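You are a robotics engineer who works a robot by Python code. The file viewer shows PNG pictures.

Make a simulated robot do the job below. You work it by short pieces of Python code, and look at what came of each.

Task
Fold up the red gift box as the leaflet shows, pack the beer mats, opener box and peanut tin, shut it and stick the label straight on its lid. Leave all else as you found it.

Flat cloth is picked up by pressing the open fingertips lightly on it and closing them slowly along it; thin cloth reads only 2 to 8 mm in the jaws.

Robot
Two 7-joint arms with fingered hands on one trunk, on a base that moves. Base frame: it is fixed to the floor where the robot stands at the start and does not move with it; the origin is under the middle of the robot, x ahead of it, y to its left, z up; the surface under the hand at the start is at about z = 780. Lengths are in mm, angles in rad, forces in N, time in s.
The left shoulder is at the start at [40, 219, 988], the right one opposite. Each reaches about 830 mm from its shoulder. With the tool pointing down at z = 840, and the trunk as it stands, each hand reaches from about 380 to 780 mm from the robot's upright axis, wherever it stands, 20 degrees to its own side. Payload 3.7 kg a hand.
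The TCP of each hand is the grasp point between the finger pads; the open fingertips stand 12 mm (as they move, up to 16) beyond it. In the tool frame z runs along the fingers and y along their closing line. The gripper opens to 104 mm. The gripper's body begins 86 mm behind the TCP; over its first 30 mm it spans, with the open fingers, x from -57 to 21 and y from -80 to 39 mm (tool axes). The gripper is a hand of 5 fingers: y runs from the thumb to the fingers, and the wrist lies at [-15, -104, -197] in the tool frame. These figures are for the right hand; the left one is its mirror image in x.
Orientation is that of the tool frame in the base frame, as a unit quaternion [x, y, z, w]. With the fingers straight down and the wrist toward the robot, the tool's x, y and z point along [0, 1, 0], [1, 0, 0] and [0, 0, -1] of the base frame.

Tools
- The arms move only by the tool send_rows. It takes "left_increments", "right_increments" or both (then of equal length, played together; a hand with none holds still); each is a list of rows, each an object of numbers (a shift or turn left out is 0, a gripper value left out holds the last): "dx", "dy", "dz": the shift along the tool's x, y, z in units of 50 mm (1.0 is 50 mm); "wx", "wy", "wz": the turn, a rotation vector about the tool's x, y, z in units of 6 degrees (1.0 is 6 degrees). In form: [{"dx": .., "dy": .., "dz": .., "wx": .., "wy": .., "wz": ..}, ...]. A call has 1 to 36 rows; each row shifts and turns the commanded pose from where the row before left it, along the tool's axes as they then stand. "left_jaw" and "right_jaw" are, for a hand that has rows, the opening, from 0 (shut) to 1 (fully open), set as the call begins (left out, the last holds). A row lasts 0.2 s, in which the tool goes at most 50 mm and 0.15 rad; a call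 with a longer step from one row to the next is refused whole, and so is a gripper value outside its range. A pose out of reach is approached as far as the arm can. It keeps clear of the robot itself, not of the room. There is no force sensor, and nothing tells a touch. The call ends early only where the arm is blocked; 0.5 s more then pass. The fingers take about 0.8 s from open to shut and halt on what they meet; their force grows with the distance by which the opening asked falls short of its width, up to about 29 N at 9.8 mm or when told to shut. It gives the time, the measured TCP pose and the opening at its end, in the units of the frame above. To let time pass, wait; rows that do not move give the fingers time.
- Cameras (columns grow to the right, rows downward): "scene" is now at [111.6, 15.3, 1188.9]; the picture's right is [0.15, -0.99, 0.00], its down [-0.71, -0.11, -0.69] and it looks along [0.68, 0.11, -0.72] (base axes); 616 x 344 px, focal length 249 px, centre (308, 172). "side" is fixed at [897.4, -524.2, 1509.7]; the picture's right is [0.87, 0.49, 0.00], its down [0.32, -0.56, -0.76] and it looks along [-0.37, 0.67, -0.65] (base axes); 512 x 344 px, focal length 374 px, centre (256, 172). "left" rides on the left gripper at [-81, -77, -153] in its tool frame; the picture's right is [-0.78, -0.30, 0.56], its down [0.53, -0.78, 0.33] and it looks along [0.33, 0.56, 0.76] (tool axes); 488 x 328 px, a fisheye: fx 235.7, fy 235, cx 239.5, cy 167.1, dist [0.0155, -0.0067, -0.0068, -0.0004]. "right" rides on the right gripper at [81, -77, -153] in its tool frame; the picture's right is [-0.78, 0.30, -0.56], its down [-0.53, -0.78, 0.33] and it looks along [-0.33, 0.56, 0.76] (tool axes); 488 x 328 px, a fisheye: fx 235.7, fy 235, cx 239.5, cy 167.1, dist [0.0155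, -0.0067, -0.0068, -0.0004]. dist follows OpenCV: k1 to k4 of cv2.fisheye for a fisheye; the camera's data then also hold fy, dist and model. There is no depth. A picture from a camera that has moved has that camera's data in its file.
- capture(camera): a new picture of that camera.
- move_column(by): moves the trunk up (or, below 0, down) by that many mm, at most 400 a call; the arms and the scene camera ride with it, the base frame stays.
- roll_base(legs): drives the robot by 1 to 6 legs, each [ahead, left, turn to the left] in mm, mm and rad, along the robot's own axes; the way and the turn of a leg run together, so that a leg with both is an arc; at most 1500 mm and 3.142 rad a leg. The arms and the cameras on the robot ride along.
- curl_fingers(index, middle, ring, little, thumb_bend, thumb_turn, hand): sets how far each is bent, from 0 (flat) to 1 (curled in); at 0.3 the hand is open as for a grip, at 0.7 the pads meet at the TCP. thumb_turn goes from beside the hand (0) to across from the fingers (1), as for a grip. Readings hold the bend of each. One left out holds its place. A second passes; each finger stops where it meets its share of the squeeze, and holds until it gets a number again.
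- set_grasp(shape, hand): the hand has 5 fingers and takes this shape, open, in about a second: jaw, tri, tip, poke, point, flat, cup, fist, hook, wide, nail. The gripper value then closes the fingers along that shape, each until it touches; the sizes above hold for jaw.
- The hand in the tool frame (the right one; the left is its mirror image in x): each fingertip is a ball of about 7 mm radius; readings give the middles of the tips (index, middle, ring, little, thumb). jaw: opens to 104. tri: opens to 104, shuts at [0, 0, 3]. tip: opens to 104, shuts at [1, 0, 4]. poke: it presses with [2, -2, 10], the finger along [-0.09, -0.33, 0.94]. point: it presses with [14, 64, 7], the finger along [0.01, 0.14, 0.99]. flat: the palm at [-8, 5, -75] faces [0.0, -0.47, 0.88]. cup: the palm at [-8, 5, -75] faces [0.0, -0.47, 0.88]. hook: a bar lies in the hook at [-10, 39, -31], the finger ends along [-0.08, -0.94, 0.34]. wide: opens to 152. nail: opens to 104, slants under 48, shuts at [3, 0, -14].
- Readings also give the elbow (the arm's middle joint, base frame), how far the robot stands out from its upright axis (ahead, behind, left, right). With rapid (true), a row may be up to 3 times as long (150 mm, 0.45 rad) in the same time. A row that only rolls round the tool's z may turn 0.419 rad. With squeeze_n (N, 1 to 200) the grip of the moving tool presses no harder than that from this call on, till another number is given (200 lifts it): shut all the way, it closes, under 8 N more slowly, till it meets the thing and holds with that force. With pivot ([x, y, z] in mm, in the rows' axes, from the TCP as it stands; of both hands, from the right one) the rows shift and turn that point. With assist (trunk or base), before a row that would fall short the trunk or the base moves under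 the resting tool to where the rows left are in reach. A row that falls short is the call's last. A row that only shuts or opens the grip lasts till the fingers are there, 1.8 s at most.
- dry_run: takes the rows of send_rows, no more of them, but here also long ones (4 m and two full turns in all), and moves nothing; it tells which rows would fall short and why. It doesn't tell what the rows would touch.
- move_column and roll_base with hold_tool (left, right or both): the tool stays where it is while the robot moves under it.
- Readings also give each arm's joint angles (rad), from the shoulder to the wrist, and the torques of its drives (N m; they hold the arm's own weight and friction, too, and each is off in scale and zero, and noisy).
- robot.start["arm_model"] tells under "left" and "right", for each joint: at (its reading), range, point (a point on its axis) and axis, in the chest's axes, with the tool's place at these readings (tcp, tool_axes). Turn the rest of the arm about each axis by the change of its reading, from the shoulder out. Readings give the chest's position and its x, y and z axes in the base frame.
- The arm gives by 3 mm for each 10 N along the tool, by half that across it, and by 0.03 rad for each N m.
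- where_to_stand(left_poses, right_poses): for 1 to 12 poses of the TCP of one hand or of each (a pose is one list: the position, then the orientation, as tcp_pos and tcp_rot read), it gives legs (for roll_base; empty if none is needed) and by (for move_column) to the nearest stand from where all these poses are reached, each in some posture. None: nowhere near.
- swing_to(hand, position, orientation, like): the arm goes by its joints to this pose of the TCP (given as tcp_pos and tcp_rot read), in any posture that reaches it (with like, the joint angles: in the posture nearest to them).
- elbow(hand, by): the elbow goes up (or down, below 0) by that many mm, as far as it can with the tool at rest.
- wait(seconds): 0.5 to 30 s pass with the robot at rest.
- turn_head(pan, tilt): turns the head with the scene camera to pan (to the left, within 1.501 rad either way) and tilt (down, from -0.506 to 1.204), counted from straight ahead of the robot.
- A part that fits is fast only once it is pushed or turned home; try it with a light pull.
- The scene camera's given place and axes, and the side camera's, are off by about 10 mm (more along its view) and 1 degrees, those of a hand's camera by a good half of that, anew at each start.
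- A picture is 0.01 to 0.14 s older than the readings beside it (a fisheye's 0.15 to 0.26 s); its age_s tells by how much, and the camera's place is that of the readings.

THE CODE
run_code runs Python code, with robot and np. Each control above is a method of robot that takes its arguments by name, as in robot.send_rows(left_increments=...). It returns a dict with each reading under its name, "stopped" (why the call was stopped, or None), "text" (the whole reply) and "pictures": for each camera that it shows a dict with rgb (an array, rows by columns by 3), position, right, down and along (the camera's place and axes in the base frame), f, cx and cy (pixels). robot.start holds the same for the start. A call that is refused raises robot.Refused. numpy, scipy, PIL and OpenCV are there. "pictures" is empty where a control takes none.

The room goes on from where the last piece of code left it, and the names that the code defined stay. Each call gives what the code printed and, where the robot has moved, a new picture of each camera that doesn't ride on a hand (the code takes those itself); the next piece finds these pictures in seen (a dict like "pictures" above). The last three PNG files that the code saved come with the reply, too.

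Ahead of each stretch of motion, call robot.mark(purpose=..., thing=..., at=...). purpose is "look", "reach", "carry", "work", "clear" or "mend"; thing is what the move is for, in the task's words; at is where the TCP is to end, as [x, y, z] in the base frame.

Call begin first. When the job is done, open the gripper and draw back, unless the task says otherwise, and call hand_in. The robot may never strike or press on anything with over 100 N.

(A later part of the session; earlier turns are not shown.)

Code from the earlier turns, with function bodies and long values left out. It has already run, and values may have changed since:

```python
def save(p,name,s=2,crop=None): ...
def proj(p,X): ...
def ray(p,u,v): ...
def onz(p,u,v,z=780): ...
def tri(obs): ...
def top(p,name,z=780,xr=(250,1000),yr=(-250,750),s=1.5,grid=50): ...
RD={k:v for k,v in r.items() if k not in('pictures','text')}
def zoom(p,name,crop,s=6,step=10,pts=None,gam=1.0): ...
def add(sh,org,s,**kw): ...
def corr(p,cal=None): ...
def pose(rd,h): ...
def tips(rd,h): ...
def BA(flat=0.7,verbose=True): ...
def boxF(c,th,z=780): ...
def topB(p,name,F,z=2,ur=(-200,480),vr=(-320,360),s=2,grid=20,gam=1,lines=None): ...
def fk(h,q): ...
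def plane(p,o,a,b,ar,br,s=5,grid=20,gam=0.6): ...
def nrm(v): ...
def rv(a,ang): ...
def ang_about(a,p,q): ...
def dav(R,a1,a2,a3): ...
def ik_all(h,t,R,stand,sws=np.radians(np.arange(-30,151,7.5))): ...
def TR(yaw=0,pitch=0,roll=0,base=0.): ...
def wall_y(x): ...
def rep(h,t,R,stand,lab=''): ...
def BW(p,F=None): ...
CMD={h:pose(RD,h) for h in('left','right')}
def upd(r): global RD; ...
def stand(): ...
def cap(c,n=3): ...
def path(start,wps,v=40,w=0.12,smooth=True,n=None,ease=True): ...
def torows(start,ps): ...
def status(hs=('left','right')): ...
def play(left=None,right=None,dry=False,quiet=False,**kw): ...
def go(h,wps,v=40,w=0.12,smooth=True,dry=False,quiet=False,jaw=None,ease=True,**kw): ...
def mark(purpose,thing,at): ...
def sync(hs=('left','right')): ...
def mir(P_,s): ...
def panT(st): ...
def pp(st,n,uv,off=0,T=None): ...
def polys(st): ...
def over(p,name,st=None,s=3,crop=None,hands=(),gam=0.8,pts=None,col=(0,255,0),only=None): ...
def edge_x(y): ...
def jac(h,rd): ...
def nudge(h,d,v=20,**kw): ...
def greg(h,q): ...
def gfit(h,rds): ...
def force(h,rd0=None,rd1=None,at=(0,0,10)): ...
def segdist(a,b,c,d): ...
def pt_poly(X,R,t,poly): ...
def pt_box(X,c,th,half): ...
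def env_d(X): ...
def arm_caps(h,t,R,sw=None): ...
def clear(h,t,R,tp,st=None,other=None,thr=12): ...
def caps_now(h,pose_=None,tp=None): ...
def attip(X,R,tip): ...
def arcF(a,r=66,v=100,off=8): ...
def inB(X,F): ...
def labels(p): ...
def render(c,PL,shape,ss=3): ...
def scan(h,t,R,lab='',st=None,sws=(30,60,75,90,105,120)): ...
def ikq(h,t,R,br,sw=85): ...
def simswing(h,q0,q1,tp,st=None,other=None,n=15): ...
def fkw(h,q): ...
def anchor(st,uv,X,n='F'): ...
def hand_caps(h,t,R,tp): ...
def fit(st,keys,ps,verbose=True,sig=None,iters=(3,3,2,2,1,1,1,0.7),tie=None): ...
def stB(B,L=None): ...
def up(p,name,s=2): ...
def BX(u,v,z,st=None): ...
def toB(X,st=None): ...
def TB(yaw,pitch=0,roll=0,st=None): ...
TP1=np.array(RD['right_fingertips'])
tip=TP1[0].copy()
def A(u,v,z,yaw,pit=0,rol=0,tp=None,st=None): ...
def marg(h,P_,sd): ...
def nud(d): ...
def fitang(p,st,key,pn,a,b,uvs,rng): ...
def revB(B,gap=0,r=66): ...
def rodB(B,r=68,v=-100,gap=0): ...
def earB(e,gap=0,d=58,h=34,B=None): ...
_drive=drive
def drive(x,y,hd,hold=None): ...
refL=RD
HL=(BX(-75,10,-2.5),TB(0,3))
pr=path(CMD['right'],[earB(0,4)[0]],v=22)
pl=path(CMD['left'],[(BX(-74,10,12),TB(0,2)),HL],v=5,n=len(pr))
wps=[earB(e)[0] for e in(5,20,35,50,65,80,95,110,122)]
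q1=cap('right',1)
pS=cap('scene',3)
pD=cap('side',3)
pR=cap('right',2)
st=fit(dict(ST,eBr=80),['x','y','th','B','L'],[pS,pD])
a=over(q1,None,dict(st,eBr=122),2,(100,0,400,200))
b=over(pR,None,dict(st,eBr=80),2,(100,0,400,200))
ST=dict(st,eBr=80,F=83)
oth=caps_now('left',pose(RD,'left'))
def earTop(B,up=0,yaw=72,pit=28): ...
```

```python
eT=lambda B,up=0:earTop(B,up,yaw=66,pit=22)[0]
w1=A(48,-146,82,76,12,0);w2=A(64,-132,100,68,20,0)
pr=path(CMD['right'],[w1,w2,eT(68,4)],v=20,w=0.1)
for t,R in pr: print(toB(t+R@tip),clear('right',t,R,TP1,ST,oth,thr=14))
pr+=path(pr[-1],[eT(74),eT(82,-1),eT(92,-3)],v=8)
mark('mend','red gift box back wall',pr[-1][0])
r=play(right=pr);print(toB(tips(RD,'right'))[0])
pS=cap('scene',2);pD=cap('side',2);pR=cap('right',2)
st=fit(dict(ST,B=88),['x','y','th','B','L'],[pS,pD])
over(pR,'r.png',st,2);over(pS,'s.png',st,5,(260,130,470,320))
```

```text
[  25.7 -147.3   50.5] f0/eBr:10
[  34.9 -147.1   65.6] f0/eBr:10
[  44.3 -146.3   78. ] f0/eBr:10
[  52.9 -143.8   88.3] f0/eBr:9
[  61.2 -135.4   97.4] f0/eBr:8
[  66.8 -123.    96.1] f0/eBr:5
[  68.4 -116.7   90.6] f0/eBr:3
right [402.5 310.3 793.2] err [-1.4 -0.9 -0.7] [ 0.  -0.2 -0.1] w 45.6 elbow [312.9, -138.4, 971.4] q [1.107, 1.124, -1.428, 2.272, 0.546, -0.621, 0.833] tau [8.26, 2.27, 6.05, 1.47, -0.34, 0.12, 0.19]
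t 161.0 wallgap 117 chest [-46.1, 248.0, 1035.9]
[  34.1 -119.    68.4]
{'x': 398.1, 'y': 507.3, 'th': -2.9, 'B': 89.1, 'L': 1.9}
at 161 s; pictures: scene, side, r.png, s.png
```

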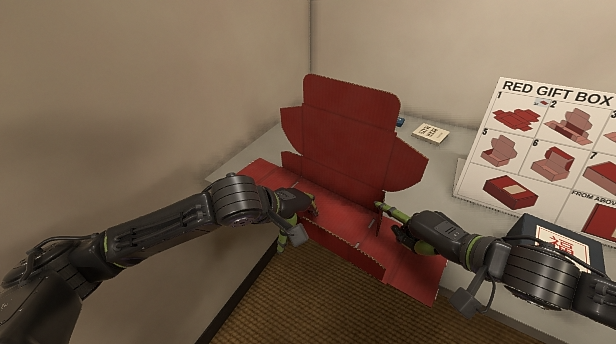

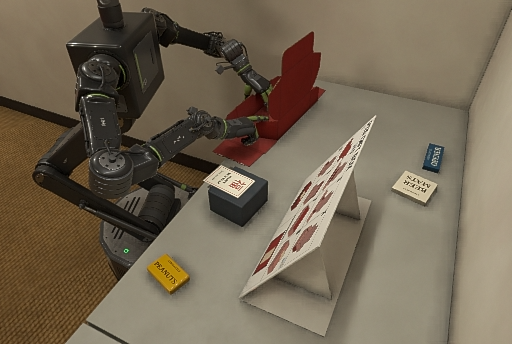

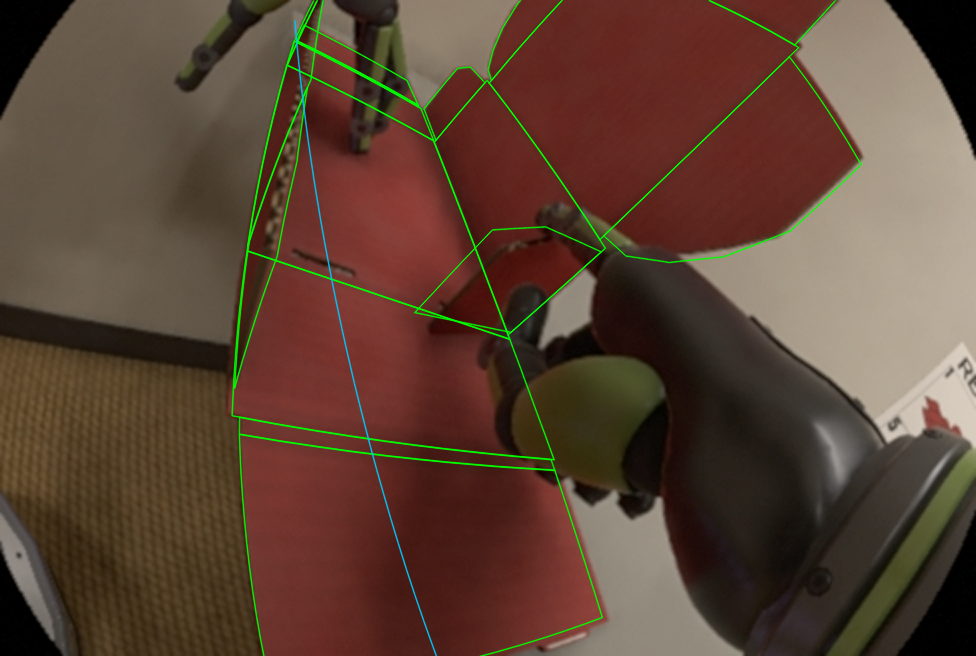

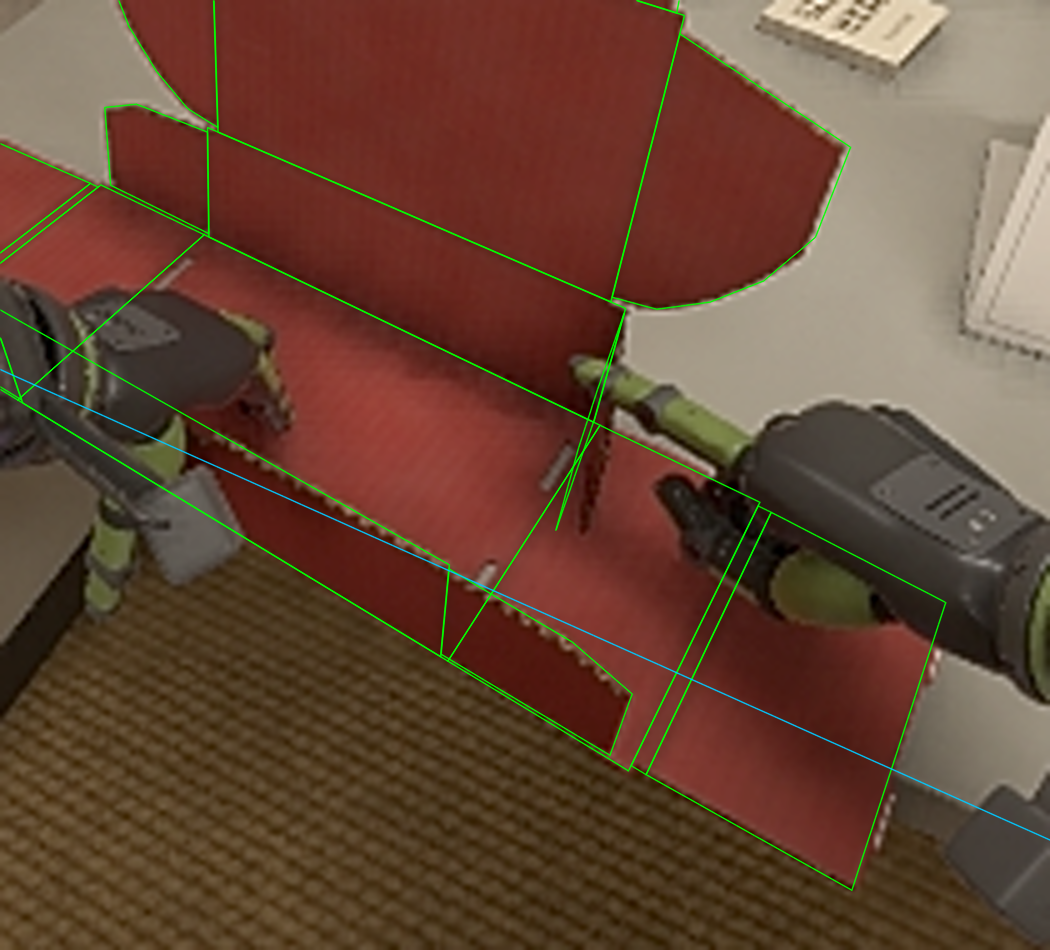

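```python
ST=dict(st)
t0,R0_=CMD['right'];ev=BX(0,1,0)-BX(0,0,0);eu=BX(1,0,0)-BX(0,0,0)
Wb=A(-45,-222,75,68,8,0)
pr=path(CMD['right'],[(t0+ev*14-eu*2+[0,0,-1],R0_)],v=7)
pr+=path(pr[-1],[(t0+ev*15+eu*2+[0,0,14],R0_),(t0+ev*5+eu*2+[0,0,26],R0_),A(10,-175,92,66,14,0),Wb],v=22)
for t,R in pr: print(toB(t+R@tip),clear('right',t,R,TP1,dict(ST,eBr=88),oth,thr=14))
rep('right',*Wb,stand())
sd=(-150,240,np.radians(14),1036)
rep('right',*Wb,sd);rep('left',*CMD['left'],sd)
rep('right',*A(-100,-172,38,75,3,0),sd,'eF0')
for yw,pt in((30,32),(20,25),(15,20),(40,25)):
    rep('right',*A(-66,-182,-14,yw,pt,0),sd,'fl0');rep('right',*A(-66,-150,55,yw,pt,0),sd,'fl1')
```

```text
[  37.  -114.6   71.7] f0/eBr:-7
[  36.4 -109.9   71.3] f0/eBr:-4
[  35.7 -105.2   71. ] f0/eBr:-2
[  35.4 -102.9   70.8] f0/eBr:-2
[  38.6 -102.    80.6] f0/eBr:7
[  39.4 -110.9   97.5] 
[  36.  -128.5   97.7] 
[  28.3 -145.5   96.4] 
[  18.8 -161.9   94.4] 
[   8.  -177.5   91.5] 
[  -5.3 -192.    88. ] 
[ -20.3 -205.    83.4] 
[ -36.5 -216.7   78. ] 
[ -45. -222.   75.] 
           r wristloc [ 226. -285.  -37.] d=202  NONE
           r wristloc [ 370. -264.  -37.] d=336  sw 0..142 best 38 m=0.40 q=[ 0.5  0.6 -0.3  2.1  1.1 -1.5 -0.2] 
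           l wristloc [419. 211. -65.] d=386  sw -22..128 best 53 m=0.61 q=[ 0.7  0.7 -0.7  1.9  0.7 -1.4  0.5] wallgap 112..442
eF0        r wristloc [ 363. -202.  -55.] d=330  sw 0..135 best 38 m=0.38 q=[ 0.5  0.5 -0.4  2.1  1.  -1.6 -0.1] 
fl0        r wristloc [ 231. -114. -229.] d=318  sw -30..128 best -7 m=0.33 q=[-0.3 -0.  -0.4  2.2 -0.3 -0.7  0.2] 
fl1        r wristloc [ 241.  -84. -160.] d=292  sw -30..142 best -7 m=0.23 q=[-0.1 -0.1 -0.5  2.3 -0.4 -1.   0.2] 
fl0        r wristloc [ 227.  -69. -197.] d=312  sw -30..135 best -7 m=0.31 q=[-0.2 -0.  -0.6  2.2 -0.6 -1.1  0.5] 
fl1        r wristloc [ 236.  -39. -128.] d=298  sw -22..150 best 0 m=0.26 q=[ 0.  -0.1 -0.7  2.3 -0.6 -1.4  0.5] 
fl0        r wristloc [ 231.  -47. -176.] d=313  sw -30..142 best -7 m=0.31 q=[-0.1 -0.1 -0.6  2.2 -0.7 -1.3  0.5] 
fl1        r wristloc [ 241.  -17. -107.] d=306  sw -15..150 best 7 m=0.29 q=[ 0.2 -0.1 -0.8  2.2 -0.6 -1.6  0.6] 
fl0        r wristloc [ 256. -154. -197.] d=302  sw -22..128 best -7 m=0.27 q=[-0.2 -0.1 -0.2  2.2  0.2 -1.  -0.3] 
fl1        r wristloc [ 266. -123. -128.] d=279  sw -22..135 best -7 m=0.18 q=[-0.  -0.1 -0.3  2.3 -0.  -1.3 -0.2]
at 161 s; pictures: none, as the robot has not moved
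```

```python
pr=pr[:7]
mark('work','red gift box back right ear',pr[-1][0])
r=play(right=pr)
mark('reach','red gift box front right ear',A(-100,-175,36,72,3,0)[0])
r=drive(-170,240,14,hold='both')
pS=cap('scene',2);pD=cap('side',2);pR=cap('right',2)
st=fit(dict(ST,B=83,eBr=85),['x','y','th','B','L'],[pS,pD])
over(pR,'r.png',st,2);over(pS,'s.png',st,6,(260,130,440,280));print(force('left',refL))
```

```text
right [400.7 298.6 822.5] err [-0.2  1.1 -0.5] [-0.   0.  -0.2] w 47.0 elbow [312.1, -148.2, 994.3] q [1.218, 1.164, -1.44, 2.311, 0.728, -0.677, 0.756] tau [10.21, 1.56, 6.95, 1.32, -0.29, 0.63, 0.11]
t 163.0 wallgap 121 chest [-46.0, 248.7, 1040.1]
left [321.8 520.6 789. ] err [ 3.3 -1.3 10. ] [-0.  -2.1 -0. ] w 103.3 elbow [-32.8, 704.6, 897.5] q [0.922, 0.724, -0.906, 1.854, 0.754, -1.251, 0.59] tau [6.22, 3.2, 0.49, -0.09, 0.37, -0.8, -0.06]
right [400.1 296.  822.7] err [-0.8 -1.5 -0.3] [-0.4  0.3 -0.5] w 46.4 elbow [199.9, -112.7, 1006.6] q [1.436, 0.791, -1.587, 1.688, 1.372, -0.492, 0.112] tau [14.97, 0.75, 8.19, 0.75, 0.03, 1.0, 0.18]
t 166.6 wallgap 144 chest [-169.7, 240.1, 1037.6]
[-171.2, 240.0, 0.242] (-169.7, 240.1, np.float64(0.2419470464928431), 1037.6)
{'x': 398.0, 'y': 508.1, 'th': -3.0, 'B': 79.0, 'L': 1.7}
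[-0.3  0.4 13.4]
at 167 s; pictures: scene, side, r.png, s.png
```

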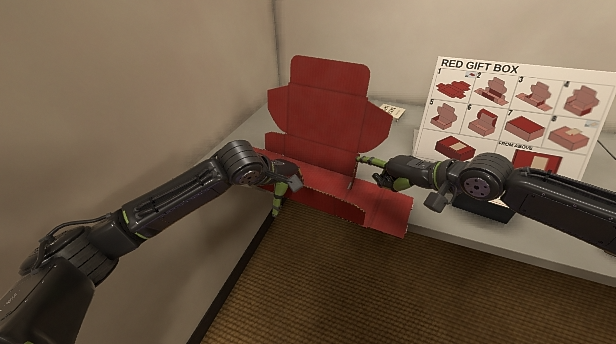

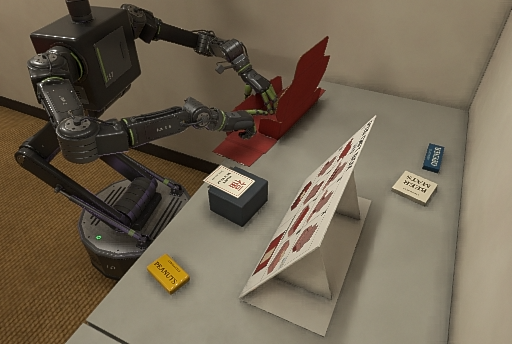

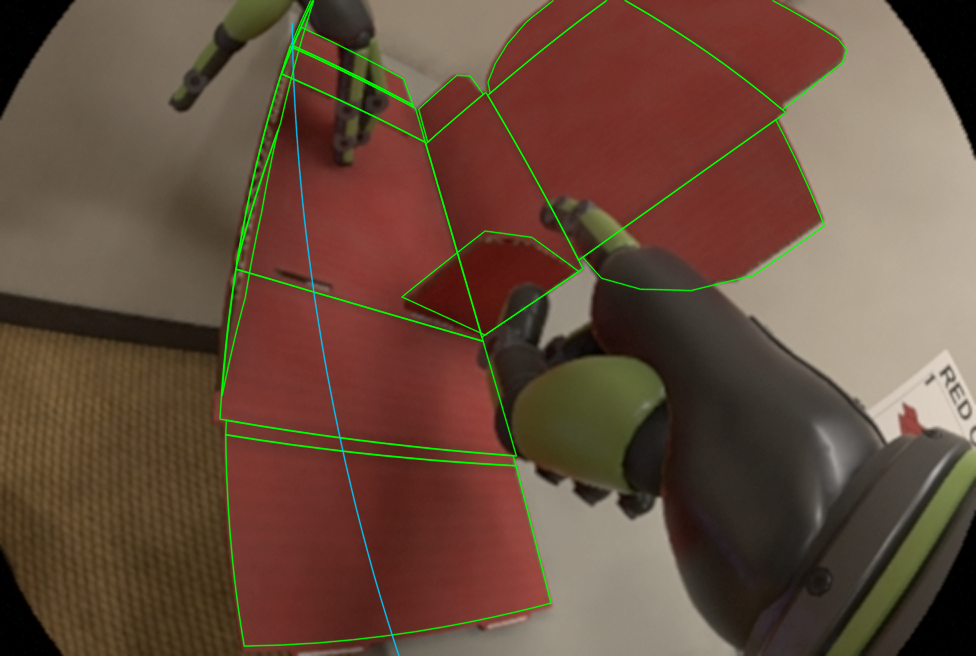

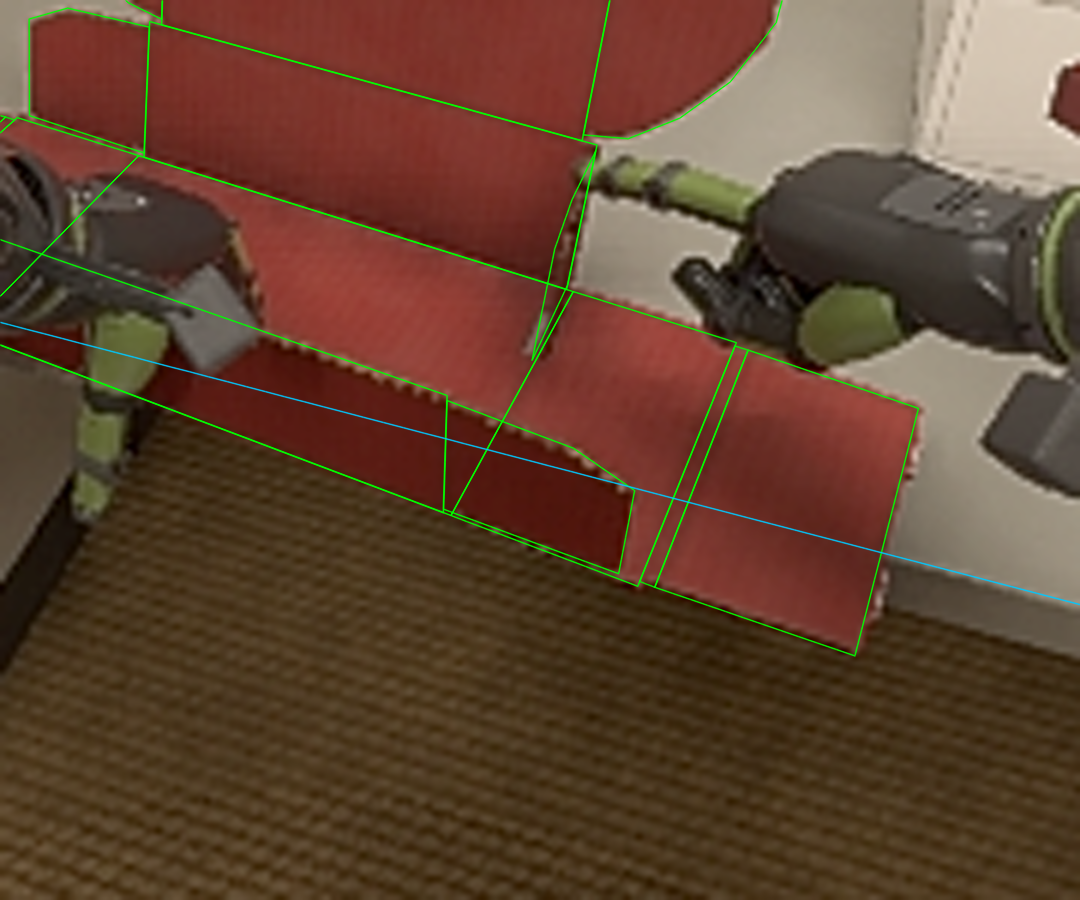

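```python
ST=dict(st,eBr=82,F=82)
print(fitang(pR,ST,'F','F',(-153,-117),(-153,100),[np.array(q)/2-0.25 for q in[(243,230),(262,150)]],np.arange(70,95,0.5)))
def earF(e,gap=0,d=58,h=36,F=None):
    s_=dict(ST,eFr=e,F=F or ST['F']);X=pp(s_,'eFr',(-76.5-h,-117-d),-(8.3+gap))-np.array([0,0,np.interp(e,[0,50,90,122],[0,2,7,10])])
    return attip(X,TB(np.interp(e,[0,122],[66,90]),3,0),tip),s_
oth=caps_now('left',pose(RD,'left'))
pr=path(CMD['right'],[A(0,-190,85,66,12,0),A(-60,-220,62,66,7,0),A(-97,-207,43,66,4,0),earF(0,5)[0]],v=32)
for t,R in pr: print(toB(t+R@tip),clear('right',t,R,TP1,ST,oth,thr=14))
for e in(0,30,60,90,122): print(e,toB(earF(e)[0][0]),clear('right',*earF(e)[0],TP1,earF(e)[1],oth,thr=18))
tl,Rl=CMD['left'];HL=(np.array([tl[0],tl[1],779.0]),TB(0,3))
pl=path(CMD['left'],[HL],v=5,n=3)
rr=play(left=pl,right=pr,dry=True)
mark('reach','red gift box front right ear',pr[-1][0])
if 'every row' in rr['text']:
    r=play(left=pl,right=pr);print(force('left',refL),toB(tips(RD,'right'))[0])
    pR=cap('right',2);over(pR,'r.png',ST,2)
```

```text
(np.float64(35.61535682171897), np.float64(79.5))
[  32.4 -142.8   94.8] 
[  20.7 -166.    90.8] 
[   4.3 -186.2   86.2] 
[ -16.5 -202.7   80.1] 
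[ -39.6 -215.4   70.9] 
[ -65.3 -219.7   59.8] 
[ -91.1 -213.1   48.6] 
[ -96.8 -188.9   36.7] f0/eFr:7
[ -94.7 -175.    33.8] f0/eFr:5
0 [-117.4 -267.4    4.5] f0/eFr:-0 p0/eFr:10
30 [ -77.9 -266.1    7.5] f0/eFr:0 p0/eFr:17
60 [ -44.1 -249.3    8.9] f0/eFr:0
90 [ -22.3 -221.7    6.8] f0/eFr:-0
122 [ -16.1 -189.     3.2] f0/eFr:-1
every row is in reach
left fingertips at the last pose, as now bent (base frame): [[380.0, 512.0, 779.0], [381.0, 529.0, 778.0], [384.0, 546.0, 782.0], [380.0, 561.0, 799.0], [263.0, 524.0, 774.0]]
right fingertips at the last pose, as now bent (base frame): [[295.0, 338.0, 815.0], [264.0, 230.0, 823.0], [275.0, 220.0, 828.0], [290.0, 213.0, 834.0], [265.0, 286.0, 821.0]]
left [323.5 521.3 788.8] err [1.7 0.7 9.8] [-0.  -2.1 -0.3] w 104.4 elbow [-27.8, 701.2, 895.1] q [0.925, 0.714, -0.909, 1.848, 0.738, -1.264, 0.609] tau [6.58, 3.11, 0.79, -0.68, 0.1, -0.68, -0.03]
right [263.4 249.3 785.3] err [ 1.7  1.8 -0.1] [ 0.2 -0.3 -0.1] w 46.3 elbow [177.7, -146.8, 1011.4] q [1.461, 0.923, -1.669, 2.15, 1.075, -0.819, 0.534] tau [11.78, -0.37, 7.28, 1.0, -0.25, 0.71, 0.18]
t 169.6 wallgap 148 chest [-170.2, 239.8, 1037.2]
[-2.1 -0.1 13.9] [ -92.8 -174.7   33.8]
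at 170 s; pictures: scene, side, r.png
```

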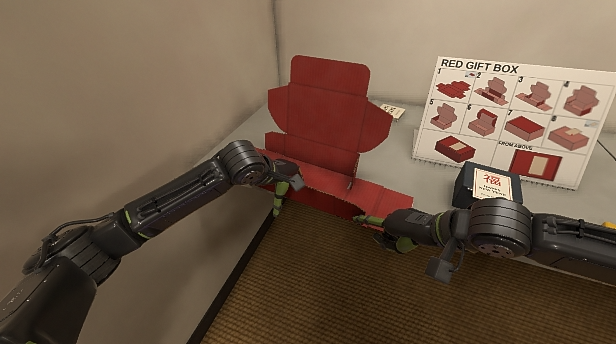

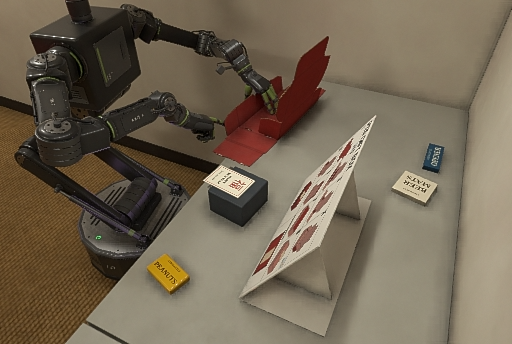

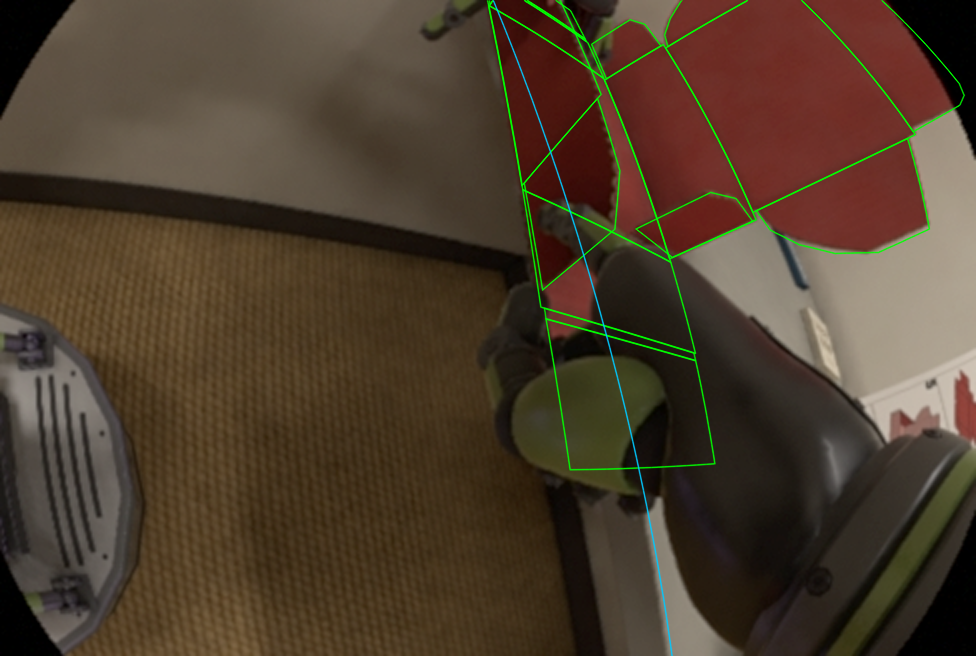

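```python
wps=[earF(e)[0] for e in(5,20,35,50,65,80,95,110,121)]
mark('work','red gift box front right ear',wps[-1][0])
r=go('right',wps,v=18,w=0.08)
q1=cap('right',1);print(toB(tips(RD,'right'))[0])
r=go('right',[earF(105)[0],earF(90)[0],earF(72,8)[0]],v=20)
pS=cap('scene',3);pD=cap('side',3);pR=cap('right',2);pL=cap('left',2)
st=fit(dict(ST,eFr=80),['x','y','th','B','L'],[pS,pD])
a=over(q1,None,dict(st,eFr=122),2,(100,0,400,200));b=over(pR,None,dict(st,eFr=80),2,(100,0,400,200));save(np.hstack([a,b]),'r.png',1)
over(pS,'s.png',st,6,(260,130,440,280));over(pL,'l.png',st,2)
```

```text
right [374.4 319.2 784.1] err [ 2.5 -0.1 -0.7] [ 0.2 -0.2  0.1] w 47.1 elbow [226.4, -44.4, 998.7] q [1.421, 0.564, -1.531, 1.4, 1.808, -0.887, -0.574] tau [16.41, -0.31, 7.9, 1.23, 0.61, 0.61, 0.1]
t 172.8 wallgap 147 chest [-168.2, 239.6, 1036.0]
[-27.7 -94.1  35.7]
right [351.3 263.1 790.1] err [ 2.3 -0.5  0.7] [ 0.2  0.3 -0. ] w 47.2 elbow [202.0, -110.9, 1010.7] q [1.473, 0.785, -1.609, 1.689, 1.67, -0.791, -0.276] tau [14.45, 0.23, 7.87, 0.85, 0.27, 0.73, 0.13]
t 174.5 wallgap 148 chest [-167.8, 240.6, 1035.2]
{'x': 401.0, 'y': 507.7, 'th': -1.6, 'B': 77.6, 'L': 2.0}
at 175 s; pictures: scene, side, r.png, s.png, l.png
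```

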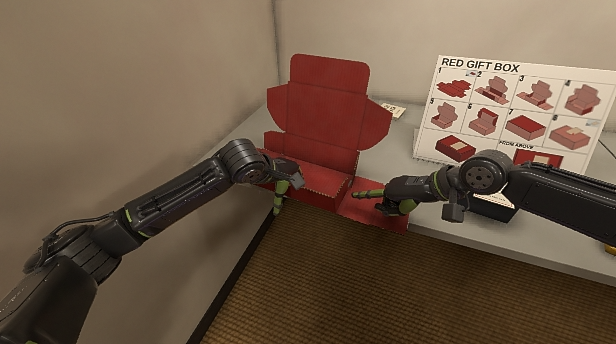

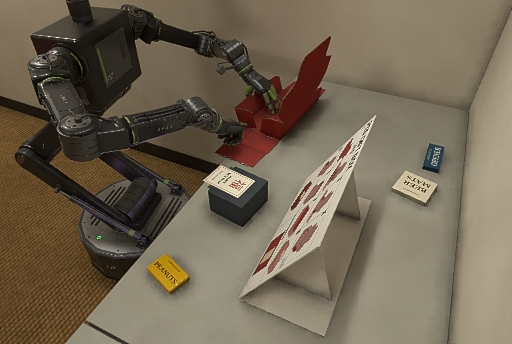

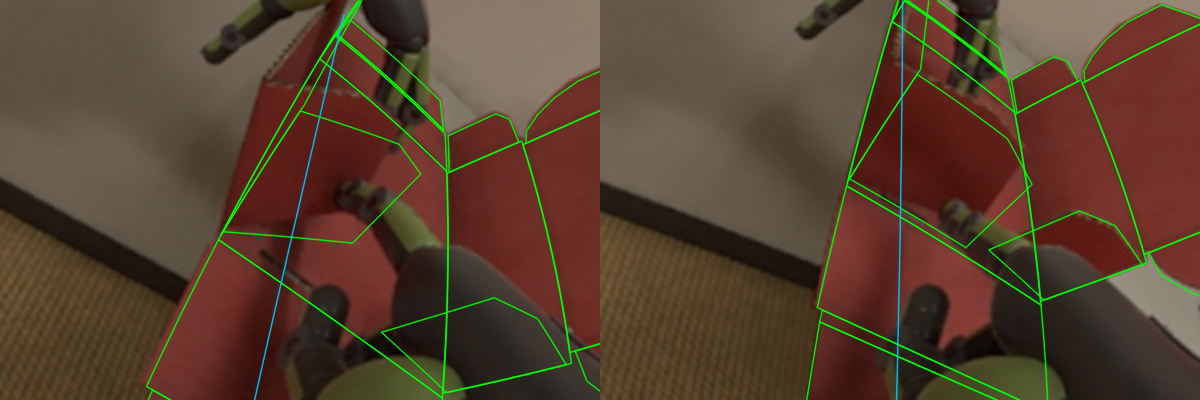

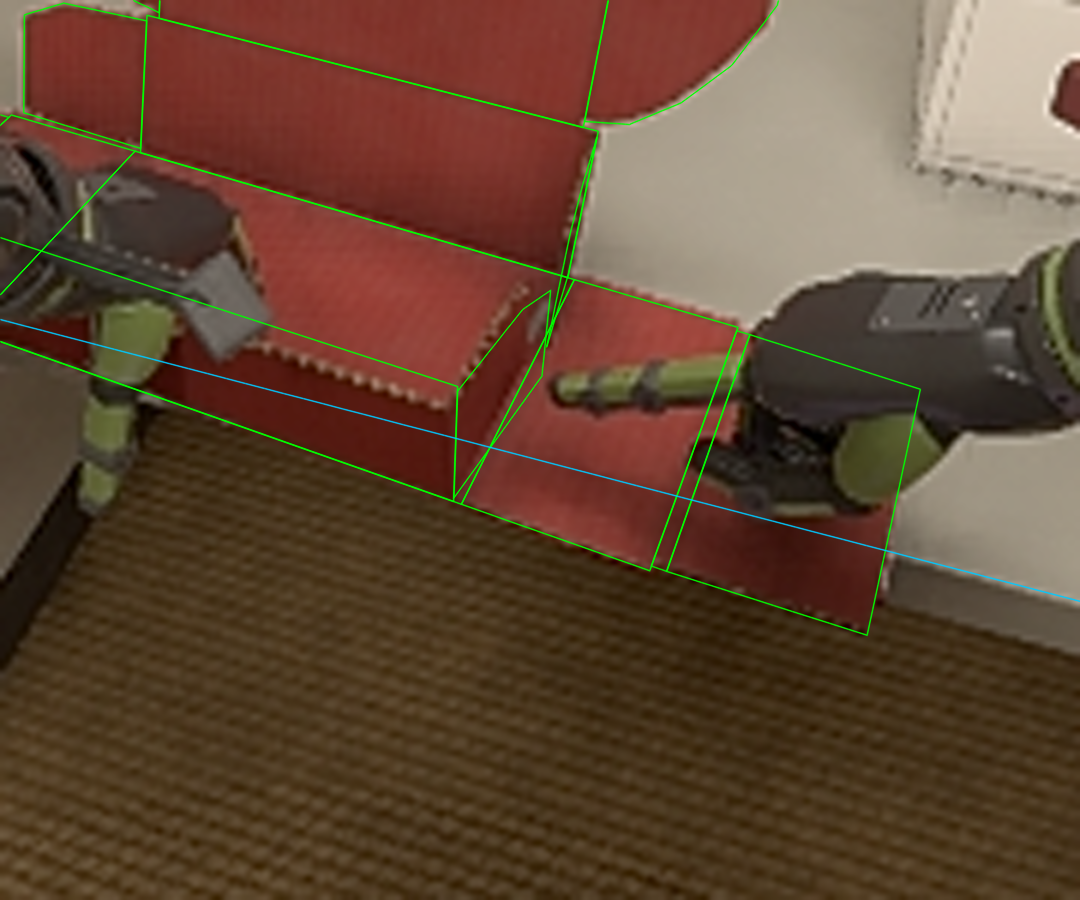

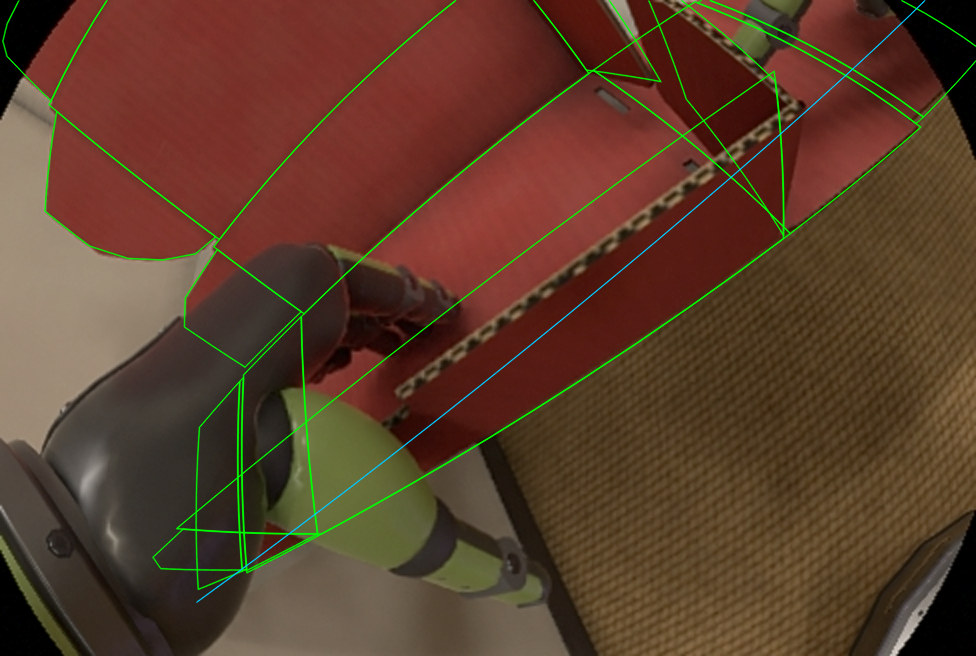

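```python
from scipy.optimize import least_squares
def fitpts(st,keys,obs,verbose=True):
    """obs: (picture, panel, (u,v) flat, pixel)"""
    def res(x):
        s_=dict(st,**dict(zip(keys,x)));T=panT(s_)
        return np.concatenate([(proj(corr(p),pp(s_,n,uv,0,T))-np.array(q)).ravel()*(0.5 if p['cam'] in('left','right') else 1) for p,n,uv,q in obs])
    r_=least_squares(res,[st.get(k,0) for k in keys],diff_step=1e-3,x_scale=1.0)
    if verbose: print(dict(zip(keys,np.round(r_.x,1))),np.round(r_.fun,1))
    return dict(st,**dict(zip(keys,r_.x)))
px=lambda x,y,s,o=(0,0):((x+0.5)/s-0.5+o[0],(y+0.5)/s-0.5+o[1])
st=fitpts(dict(st,F=76,eFr=85),['F','eFr'],[(pL,'F',(-153,-117),px(801,105,2)),(pS,'F',(-153,-117),px(448,407,6,(260,130))),(pS,'eFr',(-136,-190),px(527,287,6,(260,130))),(pR,'eFr',(-136,-190),px(425,155,2,(100,0)))])
ST=dict(st)
tl,Rl=pose(RD,'left');ltip=np.array([2,58,3.5]);print(clear('left',tl,Rl,RD['left_fingertips'],ST,None,thr=10))
for dp in(0,-8,-12,-16):
    Rn=TR(-3,1+dp,0);tn=tl+Rl@ltip-Rn@ltip
    print(dp,[ (F_,clear('left',tn,Rn,RD['left_fingertips'],dict(ST,F=F_),None,thr=3).split('pt/F')[-1][:4]) for F_ in(80,84,88)],toB(tn+Rn@[-88,-84,-166]));rep('left',tn,Rn,stand())
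def flp(a,gap=0,r=62,u=-58):
    s_=dict(ST,Or=a);X=pp(s_,'Or',(u,-120.3-r),-(9.5+gap))
    return attip(X,TB(np.interp(a,[0,88],[22,32]),np.interp(a,[0,88],[33,24]),0),tip),s_
oth=caps_now('left',(tn,Rn))
for a in(0,20,45,70,88): print(a,toB(flp(a)[0][0]+flp(a)[0][1]@tip),clear('right',*flp(a)[0],TP1,flp(a)[1],oth,thr=18));rep('right',*flp(a)[0],stand())
pr=path(CMD['right'],[A(-62,-165,40,60,12,0),A(-100,-178,22,35,25,0),A(-100,-182,-12,24,32,0),flp(0,6)[0]],v=30)
for t,R in pr: print(toB(t+R@tip),clear('right',t,R,TP1,ST,oth,thr=14))
play(right=pr+[flp(a)[0] for a in range(0,89,11)],dry=True)
```

```text
{'F': np.float64(74.6), 'eFr': np.float64(85.9)} [ 1.7 -1.7 -0.1  0.   0.1 -0.7  1.2  0.1]
pt/F:-3 f0/bot:1 f1/bot:1 f0/table:3 f1/table:3 f2/bot:4 f2/table:6
0 [(80, ':1 f'), (84, 'f1/b'), (88, 'f1/b')] [-163.2  -74.2  175.6]
           l wristloc [449. 200. -47.] d=414  sw -22..135 best 68 m=0.73 q=[ 1.1  0.7 -1.   1.8  0.8 -1.3  0.6] wallgap 125..437
-8 [(80, ':-2 '), (84, ':2 f'), (88, 'f1/b')] [-138.6  -74.8  194.2]
           l wristloc [477. 191. -26.] d=440  sw -22..135 best 90 m=0.85 q=[ 1.5  0.7 -1.6  1.7  1.2 -1.1  0.7] wallgap 139..433
-12 [(80, ':-3 '), (84, ':1 f'), (88, 'f1/b')] [-125.4  -75.2  202.1]
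           l wristloc [492. 187. -17.] d=455  sw -22..135 best 98 m=0.83 q=[ 1.6  0.7 -1.7  1.6  1.3 -1.1  0.7] wallgap 148..430
-16 [(80, ':-3 '), (84, ':0 f'), (88, 'f1/b')] [-111.6  -75.5  209.1]
           l wristloc [507. 182.  -9.] d=470  sw -30..135 best 98 m=0.84 q=[ 1.7  0.6 -1.7  1.5  1.4 -1.1  0.6] wallgap 158..450
0 [ -58.  -182.3   -9.5] f0/Or:-5 f0/Sr:1 f0/Ir:6 p0/Or:8 p0/Sr:11 p0/Ir:12 f0/table:16
           r wristloc [ 254.  -94. -228.] d=338  sw -30..128 best 0 m=0.41 q=[-0.2  0.1 -0.5  2.1 -0.5 -0.8  0.5] 
20 [ -58.  -181.8   12.3] f0/Or:-2 f0/Sr:0 f0/Ir:4 p0/Or:7 p0/Sr:9 p0/Ir:10
           r wristloc [ 258. -104. -197.] d=317  sw -30..135 best -7 m=0.33 q=[-0.2 -0.1 -0.4  2.2 -0.3 -0.9  0.2] 
45 [ -58.  -170.9   37.1] f0/Or:1 f0/Sr:3 f0/Ir:6 p0/Or:10 p0/Ir:11 p0/Sr:11
           r wristloc [ 266. -105. -161.] d=302  sw -22..135 best -7 m=0.27 q=[-0.1 -0.1 -0.4  2.2 -0.3 -1.1  0.1] 
70 [ -58.  -150.4   55. ] f0/Or:1 f0/Sr:8 f0/Ir:10 p0/Or:16 p0/Ir:17 p0/Sr:17
           r wristloc [ 279.  -97. -131.] d=300  sw -22..142 best 0 m=0.27 q=[ 0.  -0.  -0.5  2.2 -0.2 -1.2  0.1] 
88 [ -58.  -132.    61.6] f0/Or:1 f0/eFr:4 f0/Sr:10 f0/Ir:14
           r wristloc [ 289.  -87. -117.] d=307  sw -22..142 best 0 m=0.29 q=[ 0.1 -0.1 -0.5  2.2 -0.2 -1.3  0.1] 
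[ -42.4 -151.5   39. ] 
[ -49.8 -156.1   40.3] 
[ -57.1 -161.1   40.4] 
[ -64.8 -166.6   39.7] 
[ -76.1 -170.5   38. ] 
[ -88.1 -173.1   34.7] 
[ -97.3 -175.3   29.5] 
[-100. -178.   22.] 
[ -99.9 -179.     3.2] 
[-100.  -182.   -12.1] 
[ -72.2 -182.2  -15.5] f0/Or:5 f0/Sr:10
[ -58.  -182.3  -15.5] f0/Or:1 f0/Sr:4 f0/Ir:8 p0/Or:8 p0/Sr:11 p0/Ir:12
every row is in reach
right fingertips at the last pose, as now bent (base frame): [[340.0, 378.0, 844.0], [259.0, 305.0, 811.0], [262.0, 291.0, 814.0], [268.0, 275.0, 819.0], [288.0, 351.0, 826.0]]
at 175 s; pictures: scene, side
```

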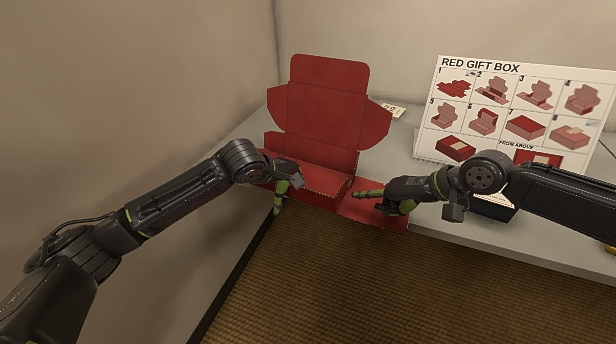

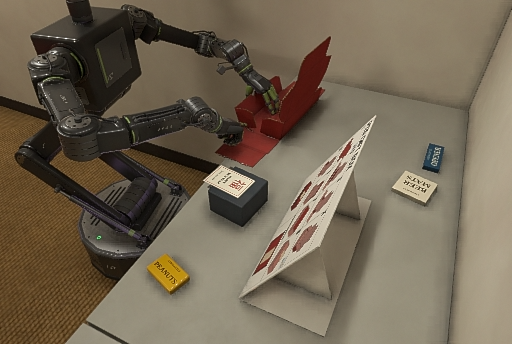

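```python
oth=caps_now('left',pose(RD,'left'))
def pushF(F,gap=0): 
    s_=dict(ST,F=F);return attip(pp(s_,'F',(-76.5-58,-102),-(8.3+gap)),TB(45,22,0),tip),s_
pr=path(CMD['right'],[A(-75,-150,48,62,12,0),A(-107,-128,54,50,20,0),pushF(74.6,3)[0]],v=28)
for t,R in pr: print(toB(t+R@tip),clear('right',t,R,TP1,ST,oth,thr=14))
pr+=path(pr[-1],[pushF(84)[0],pushF(94)[0]],v=9)
print(clear('right',*pr[-1],TP1,pushF(94)[1],oth,thr=14))
pr2=path(pr[-1],[pushF(80,6)[0],A(-102,-150,25,30,29,0),A(-98,-180,-14,23,33,0),flp(0,10)[0]],v=28)
for t,R in pr2: print(toB(t+R@tip),clear('right',t,R,TP1,dict(ST,F=83),oth,thr=14))
rr=play(right=pr+pr2,dry=True)
if 'every row' in rr['text']:
    mark('work','red gift box front wall',pr[-1][0]);r=play(right=pr)
    mark('reach','red gift box right side wall',pr2[-1][0]);r=play(right=pr2)
    pS=cap('scene',3);pD=cap('side',3);pR=cap('right',2);pL=cap('left',2)
    st=fit(dict(ST,F=83),['x','y','th','B','L'],[pS,pD])
    over(pR,'r.png',st,2);over(pS,'s.png',st,6,(260,130,440,280));over(pL,'l.png',st,2)
```

```text
[ -44.3 -150.3   39.7] 
[ -55.8 -151.    43.2] 
[ -67.4 -150.5   46.2] 
[ -80.2 -149.1   49.1] 
[ -96.6 -142.2   51.4] 
[-107.2 -130.6   53.6] f0/F:12 f0/eFr:12
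[-104.4 -112.2   53.4] f0/F:4 f0/eFr:5
[-102.8 -102.    52.9] f0/F:3 f0/eFr:10
f0/F:-0 f0/eFr:8
[ -93.4 -101.9   56.9] f0/F:1 f0/eFr:9
[-102.6 -110.3   50.4] f0/F:11 f0/eFr:13
[-103.4 -130.2   38.8] 
[-101.9 -151.    24. ] 
[-100.5 -166.4    3.5] 
[ -96.3 -180.6  -15.3] 
[ -70.9 -182.3  -19.1] f0/Or:8 f0/Sr:12
[ -58.  -182.3  -19.5] f0/Or:4 f0/Sr:7 p0/Or:9 f0/Ir:10 p0/Sr:12 p0/Ir:13
every row is in reach
right fingertips at the last pose, as now bent (base frame): [[338.0, 327.0, 762.0], [252.0, 272.0, 713.0], [252.0, 257.0, 715.0], [255.0, 241.0, 720.0], [285.0, 311.0, 736.0]]
right [266.9 343.6 780.3] err [-0.4 -0.  -0.2] [-0.2 -0.2  0.4] w 48.9 elbow [198.1, -73.6, 916.6] q [1.093, 0.641, -1.494, 2.196, 0.202, -1.124, 1.208] tau [13.61, 1.55, 8.54, 1.67, -1.82, 0.12, 0.36]
t 177.4 wallgap 147 chest [-169.5, 241.5, 1038.7]
right [279.1 293.3 686.7] err [ 0.5  1.4 -1.5] [0.2 0.1 0.2] w 45.7 elbow [142.7, -75.3, 840.6] q [0.763, 0.609, -1.604, 2.068, -0.487, -1.374, 1.609] tau [10.35, 1.28, 5.87, 4.82, -1.22, -0.25, 0.13]
t 179.5 wallgap 146 chest [-169.2, 240.7, 1038.9]
{'x': 401.5, 'y': 508.7, 'th': -1.8, 'B': 78.1, 'L': 1.2}
at 180 s; pictures: scene, side, r.png, s.png, l.png
```

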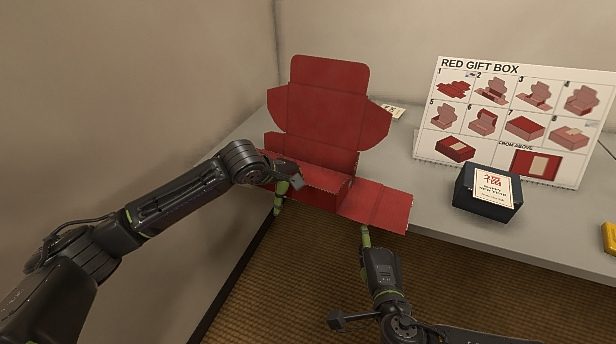

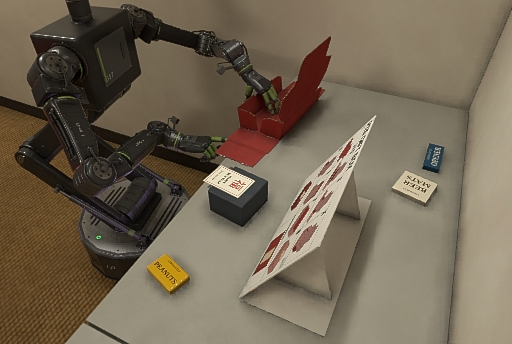

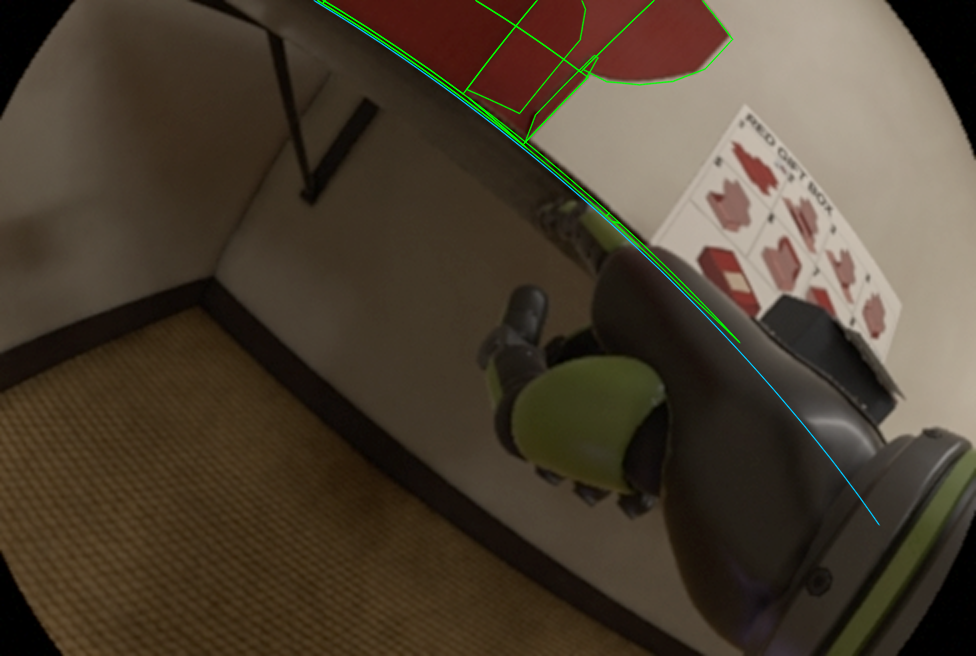

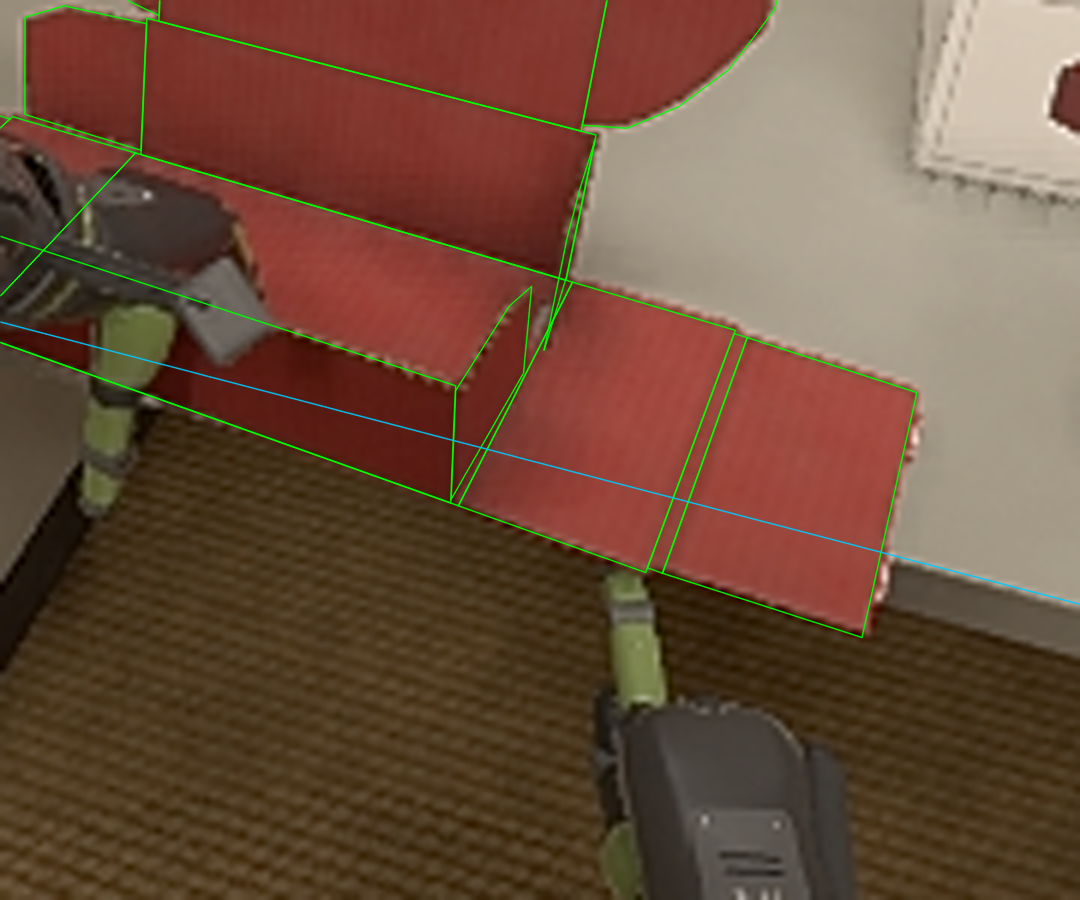

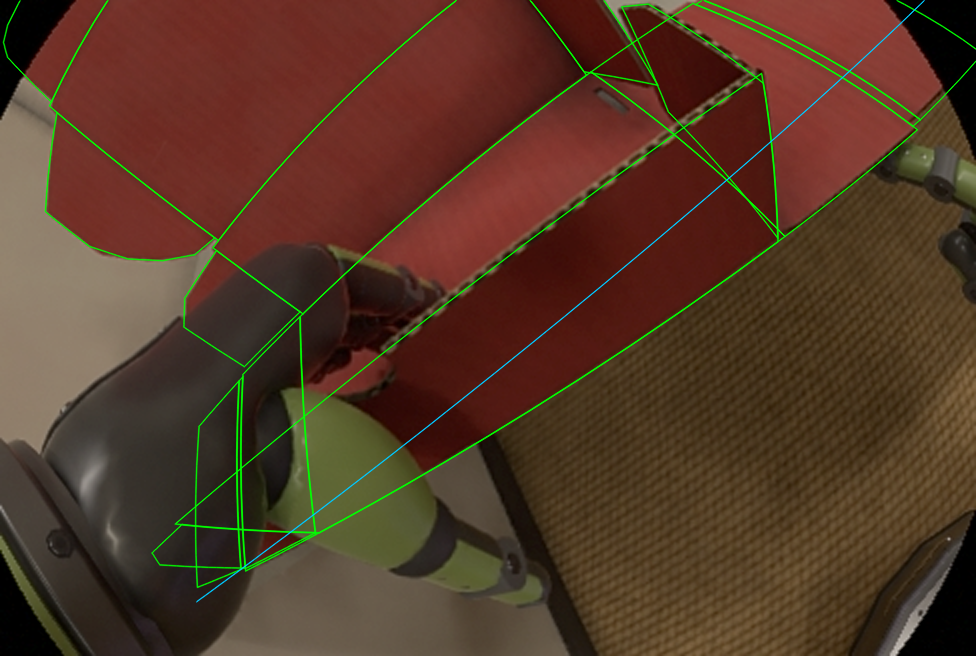

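```python
ST=dict(st)
wps=[flp(a)[0] for a in(0,12,25,40,55,70,80,87)]
mark('work','red gift box right side wall',wps[-1][0])
r=go('right',wps,v=14,w=0.08);print(toB(tips(RD,'right'))[0],RD['right_fingertips'][0])
pS=cap('scene',2);pD=cap('side',2);pR=cap('right',1);pL=cap('left',1)
st=fit(dict(ST,Or=84),['x','y','th','B','L','Or'],[pS,pD])
over(pR,'r.png',st,2);over(pS,'s.png',st,6,(260,100,440,250));over(pL,'l.png',st,2)
```

```text
right [276.8 327.7 782.3] err [-0.8  0.1  1.8] [ 0.4 -0.2 -0.1] w 41.9 elbow [185.7, -60.9, 896.1] q [1.012, 0.585, -1.459, 2.224, 0.042, -1.391, 1.344] tau [11.61, -0.43, 6.55, 3.36, -1.03, 0.45, 0.15]
t 181.8 wallgap 147 chest [-168.4, 241.3, 1039.2]
[ -61.7 -135.5   54.2] [12.0, 90.0, -17.8]
{'x': 401.6, 'y': 508.9, 'th': -1.9, 'B': 78.3, 'L': -0.2, 'Or': 84.3}
at 182 s; pictures: scene, side, r.png, s.png, l.png
```

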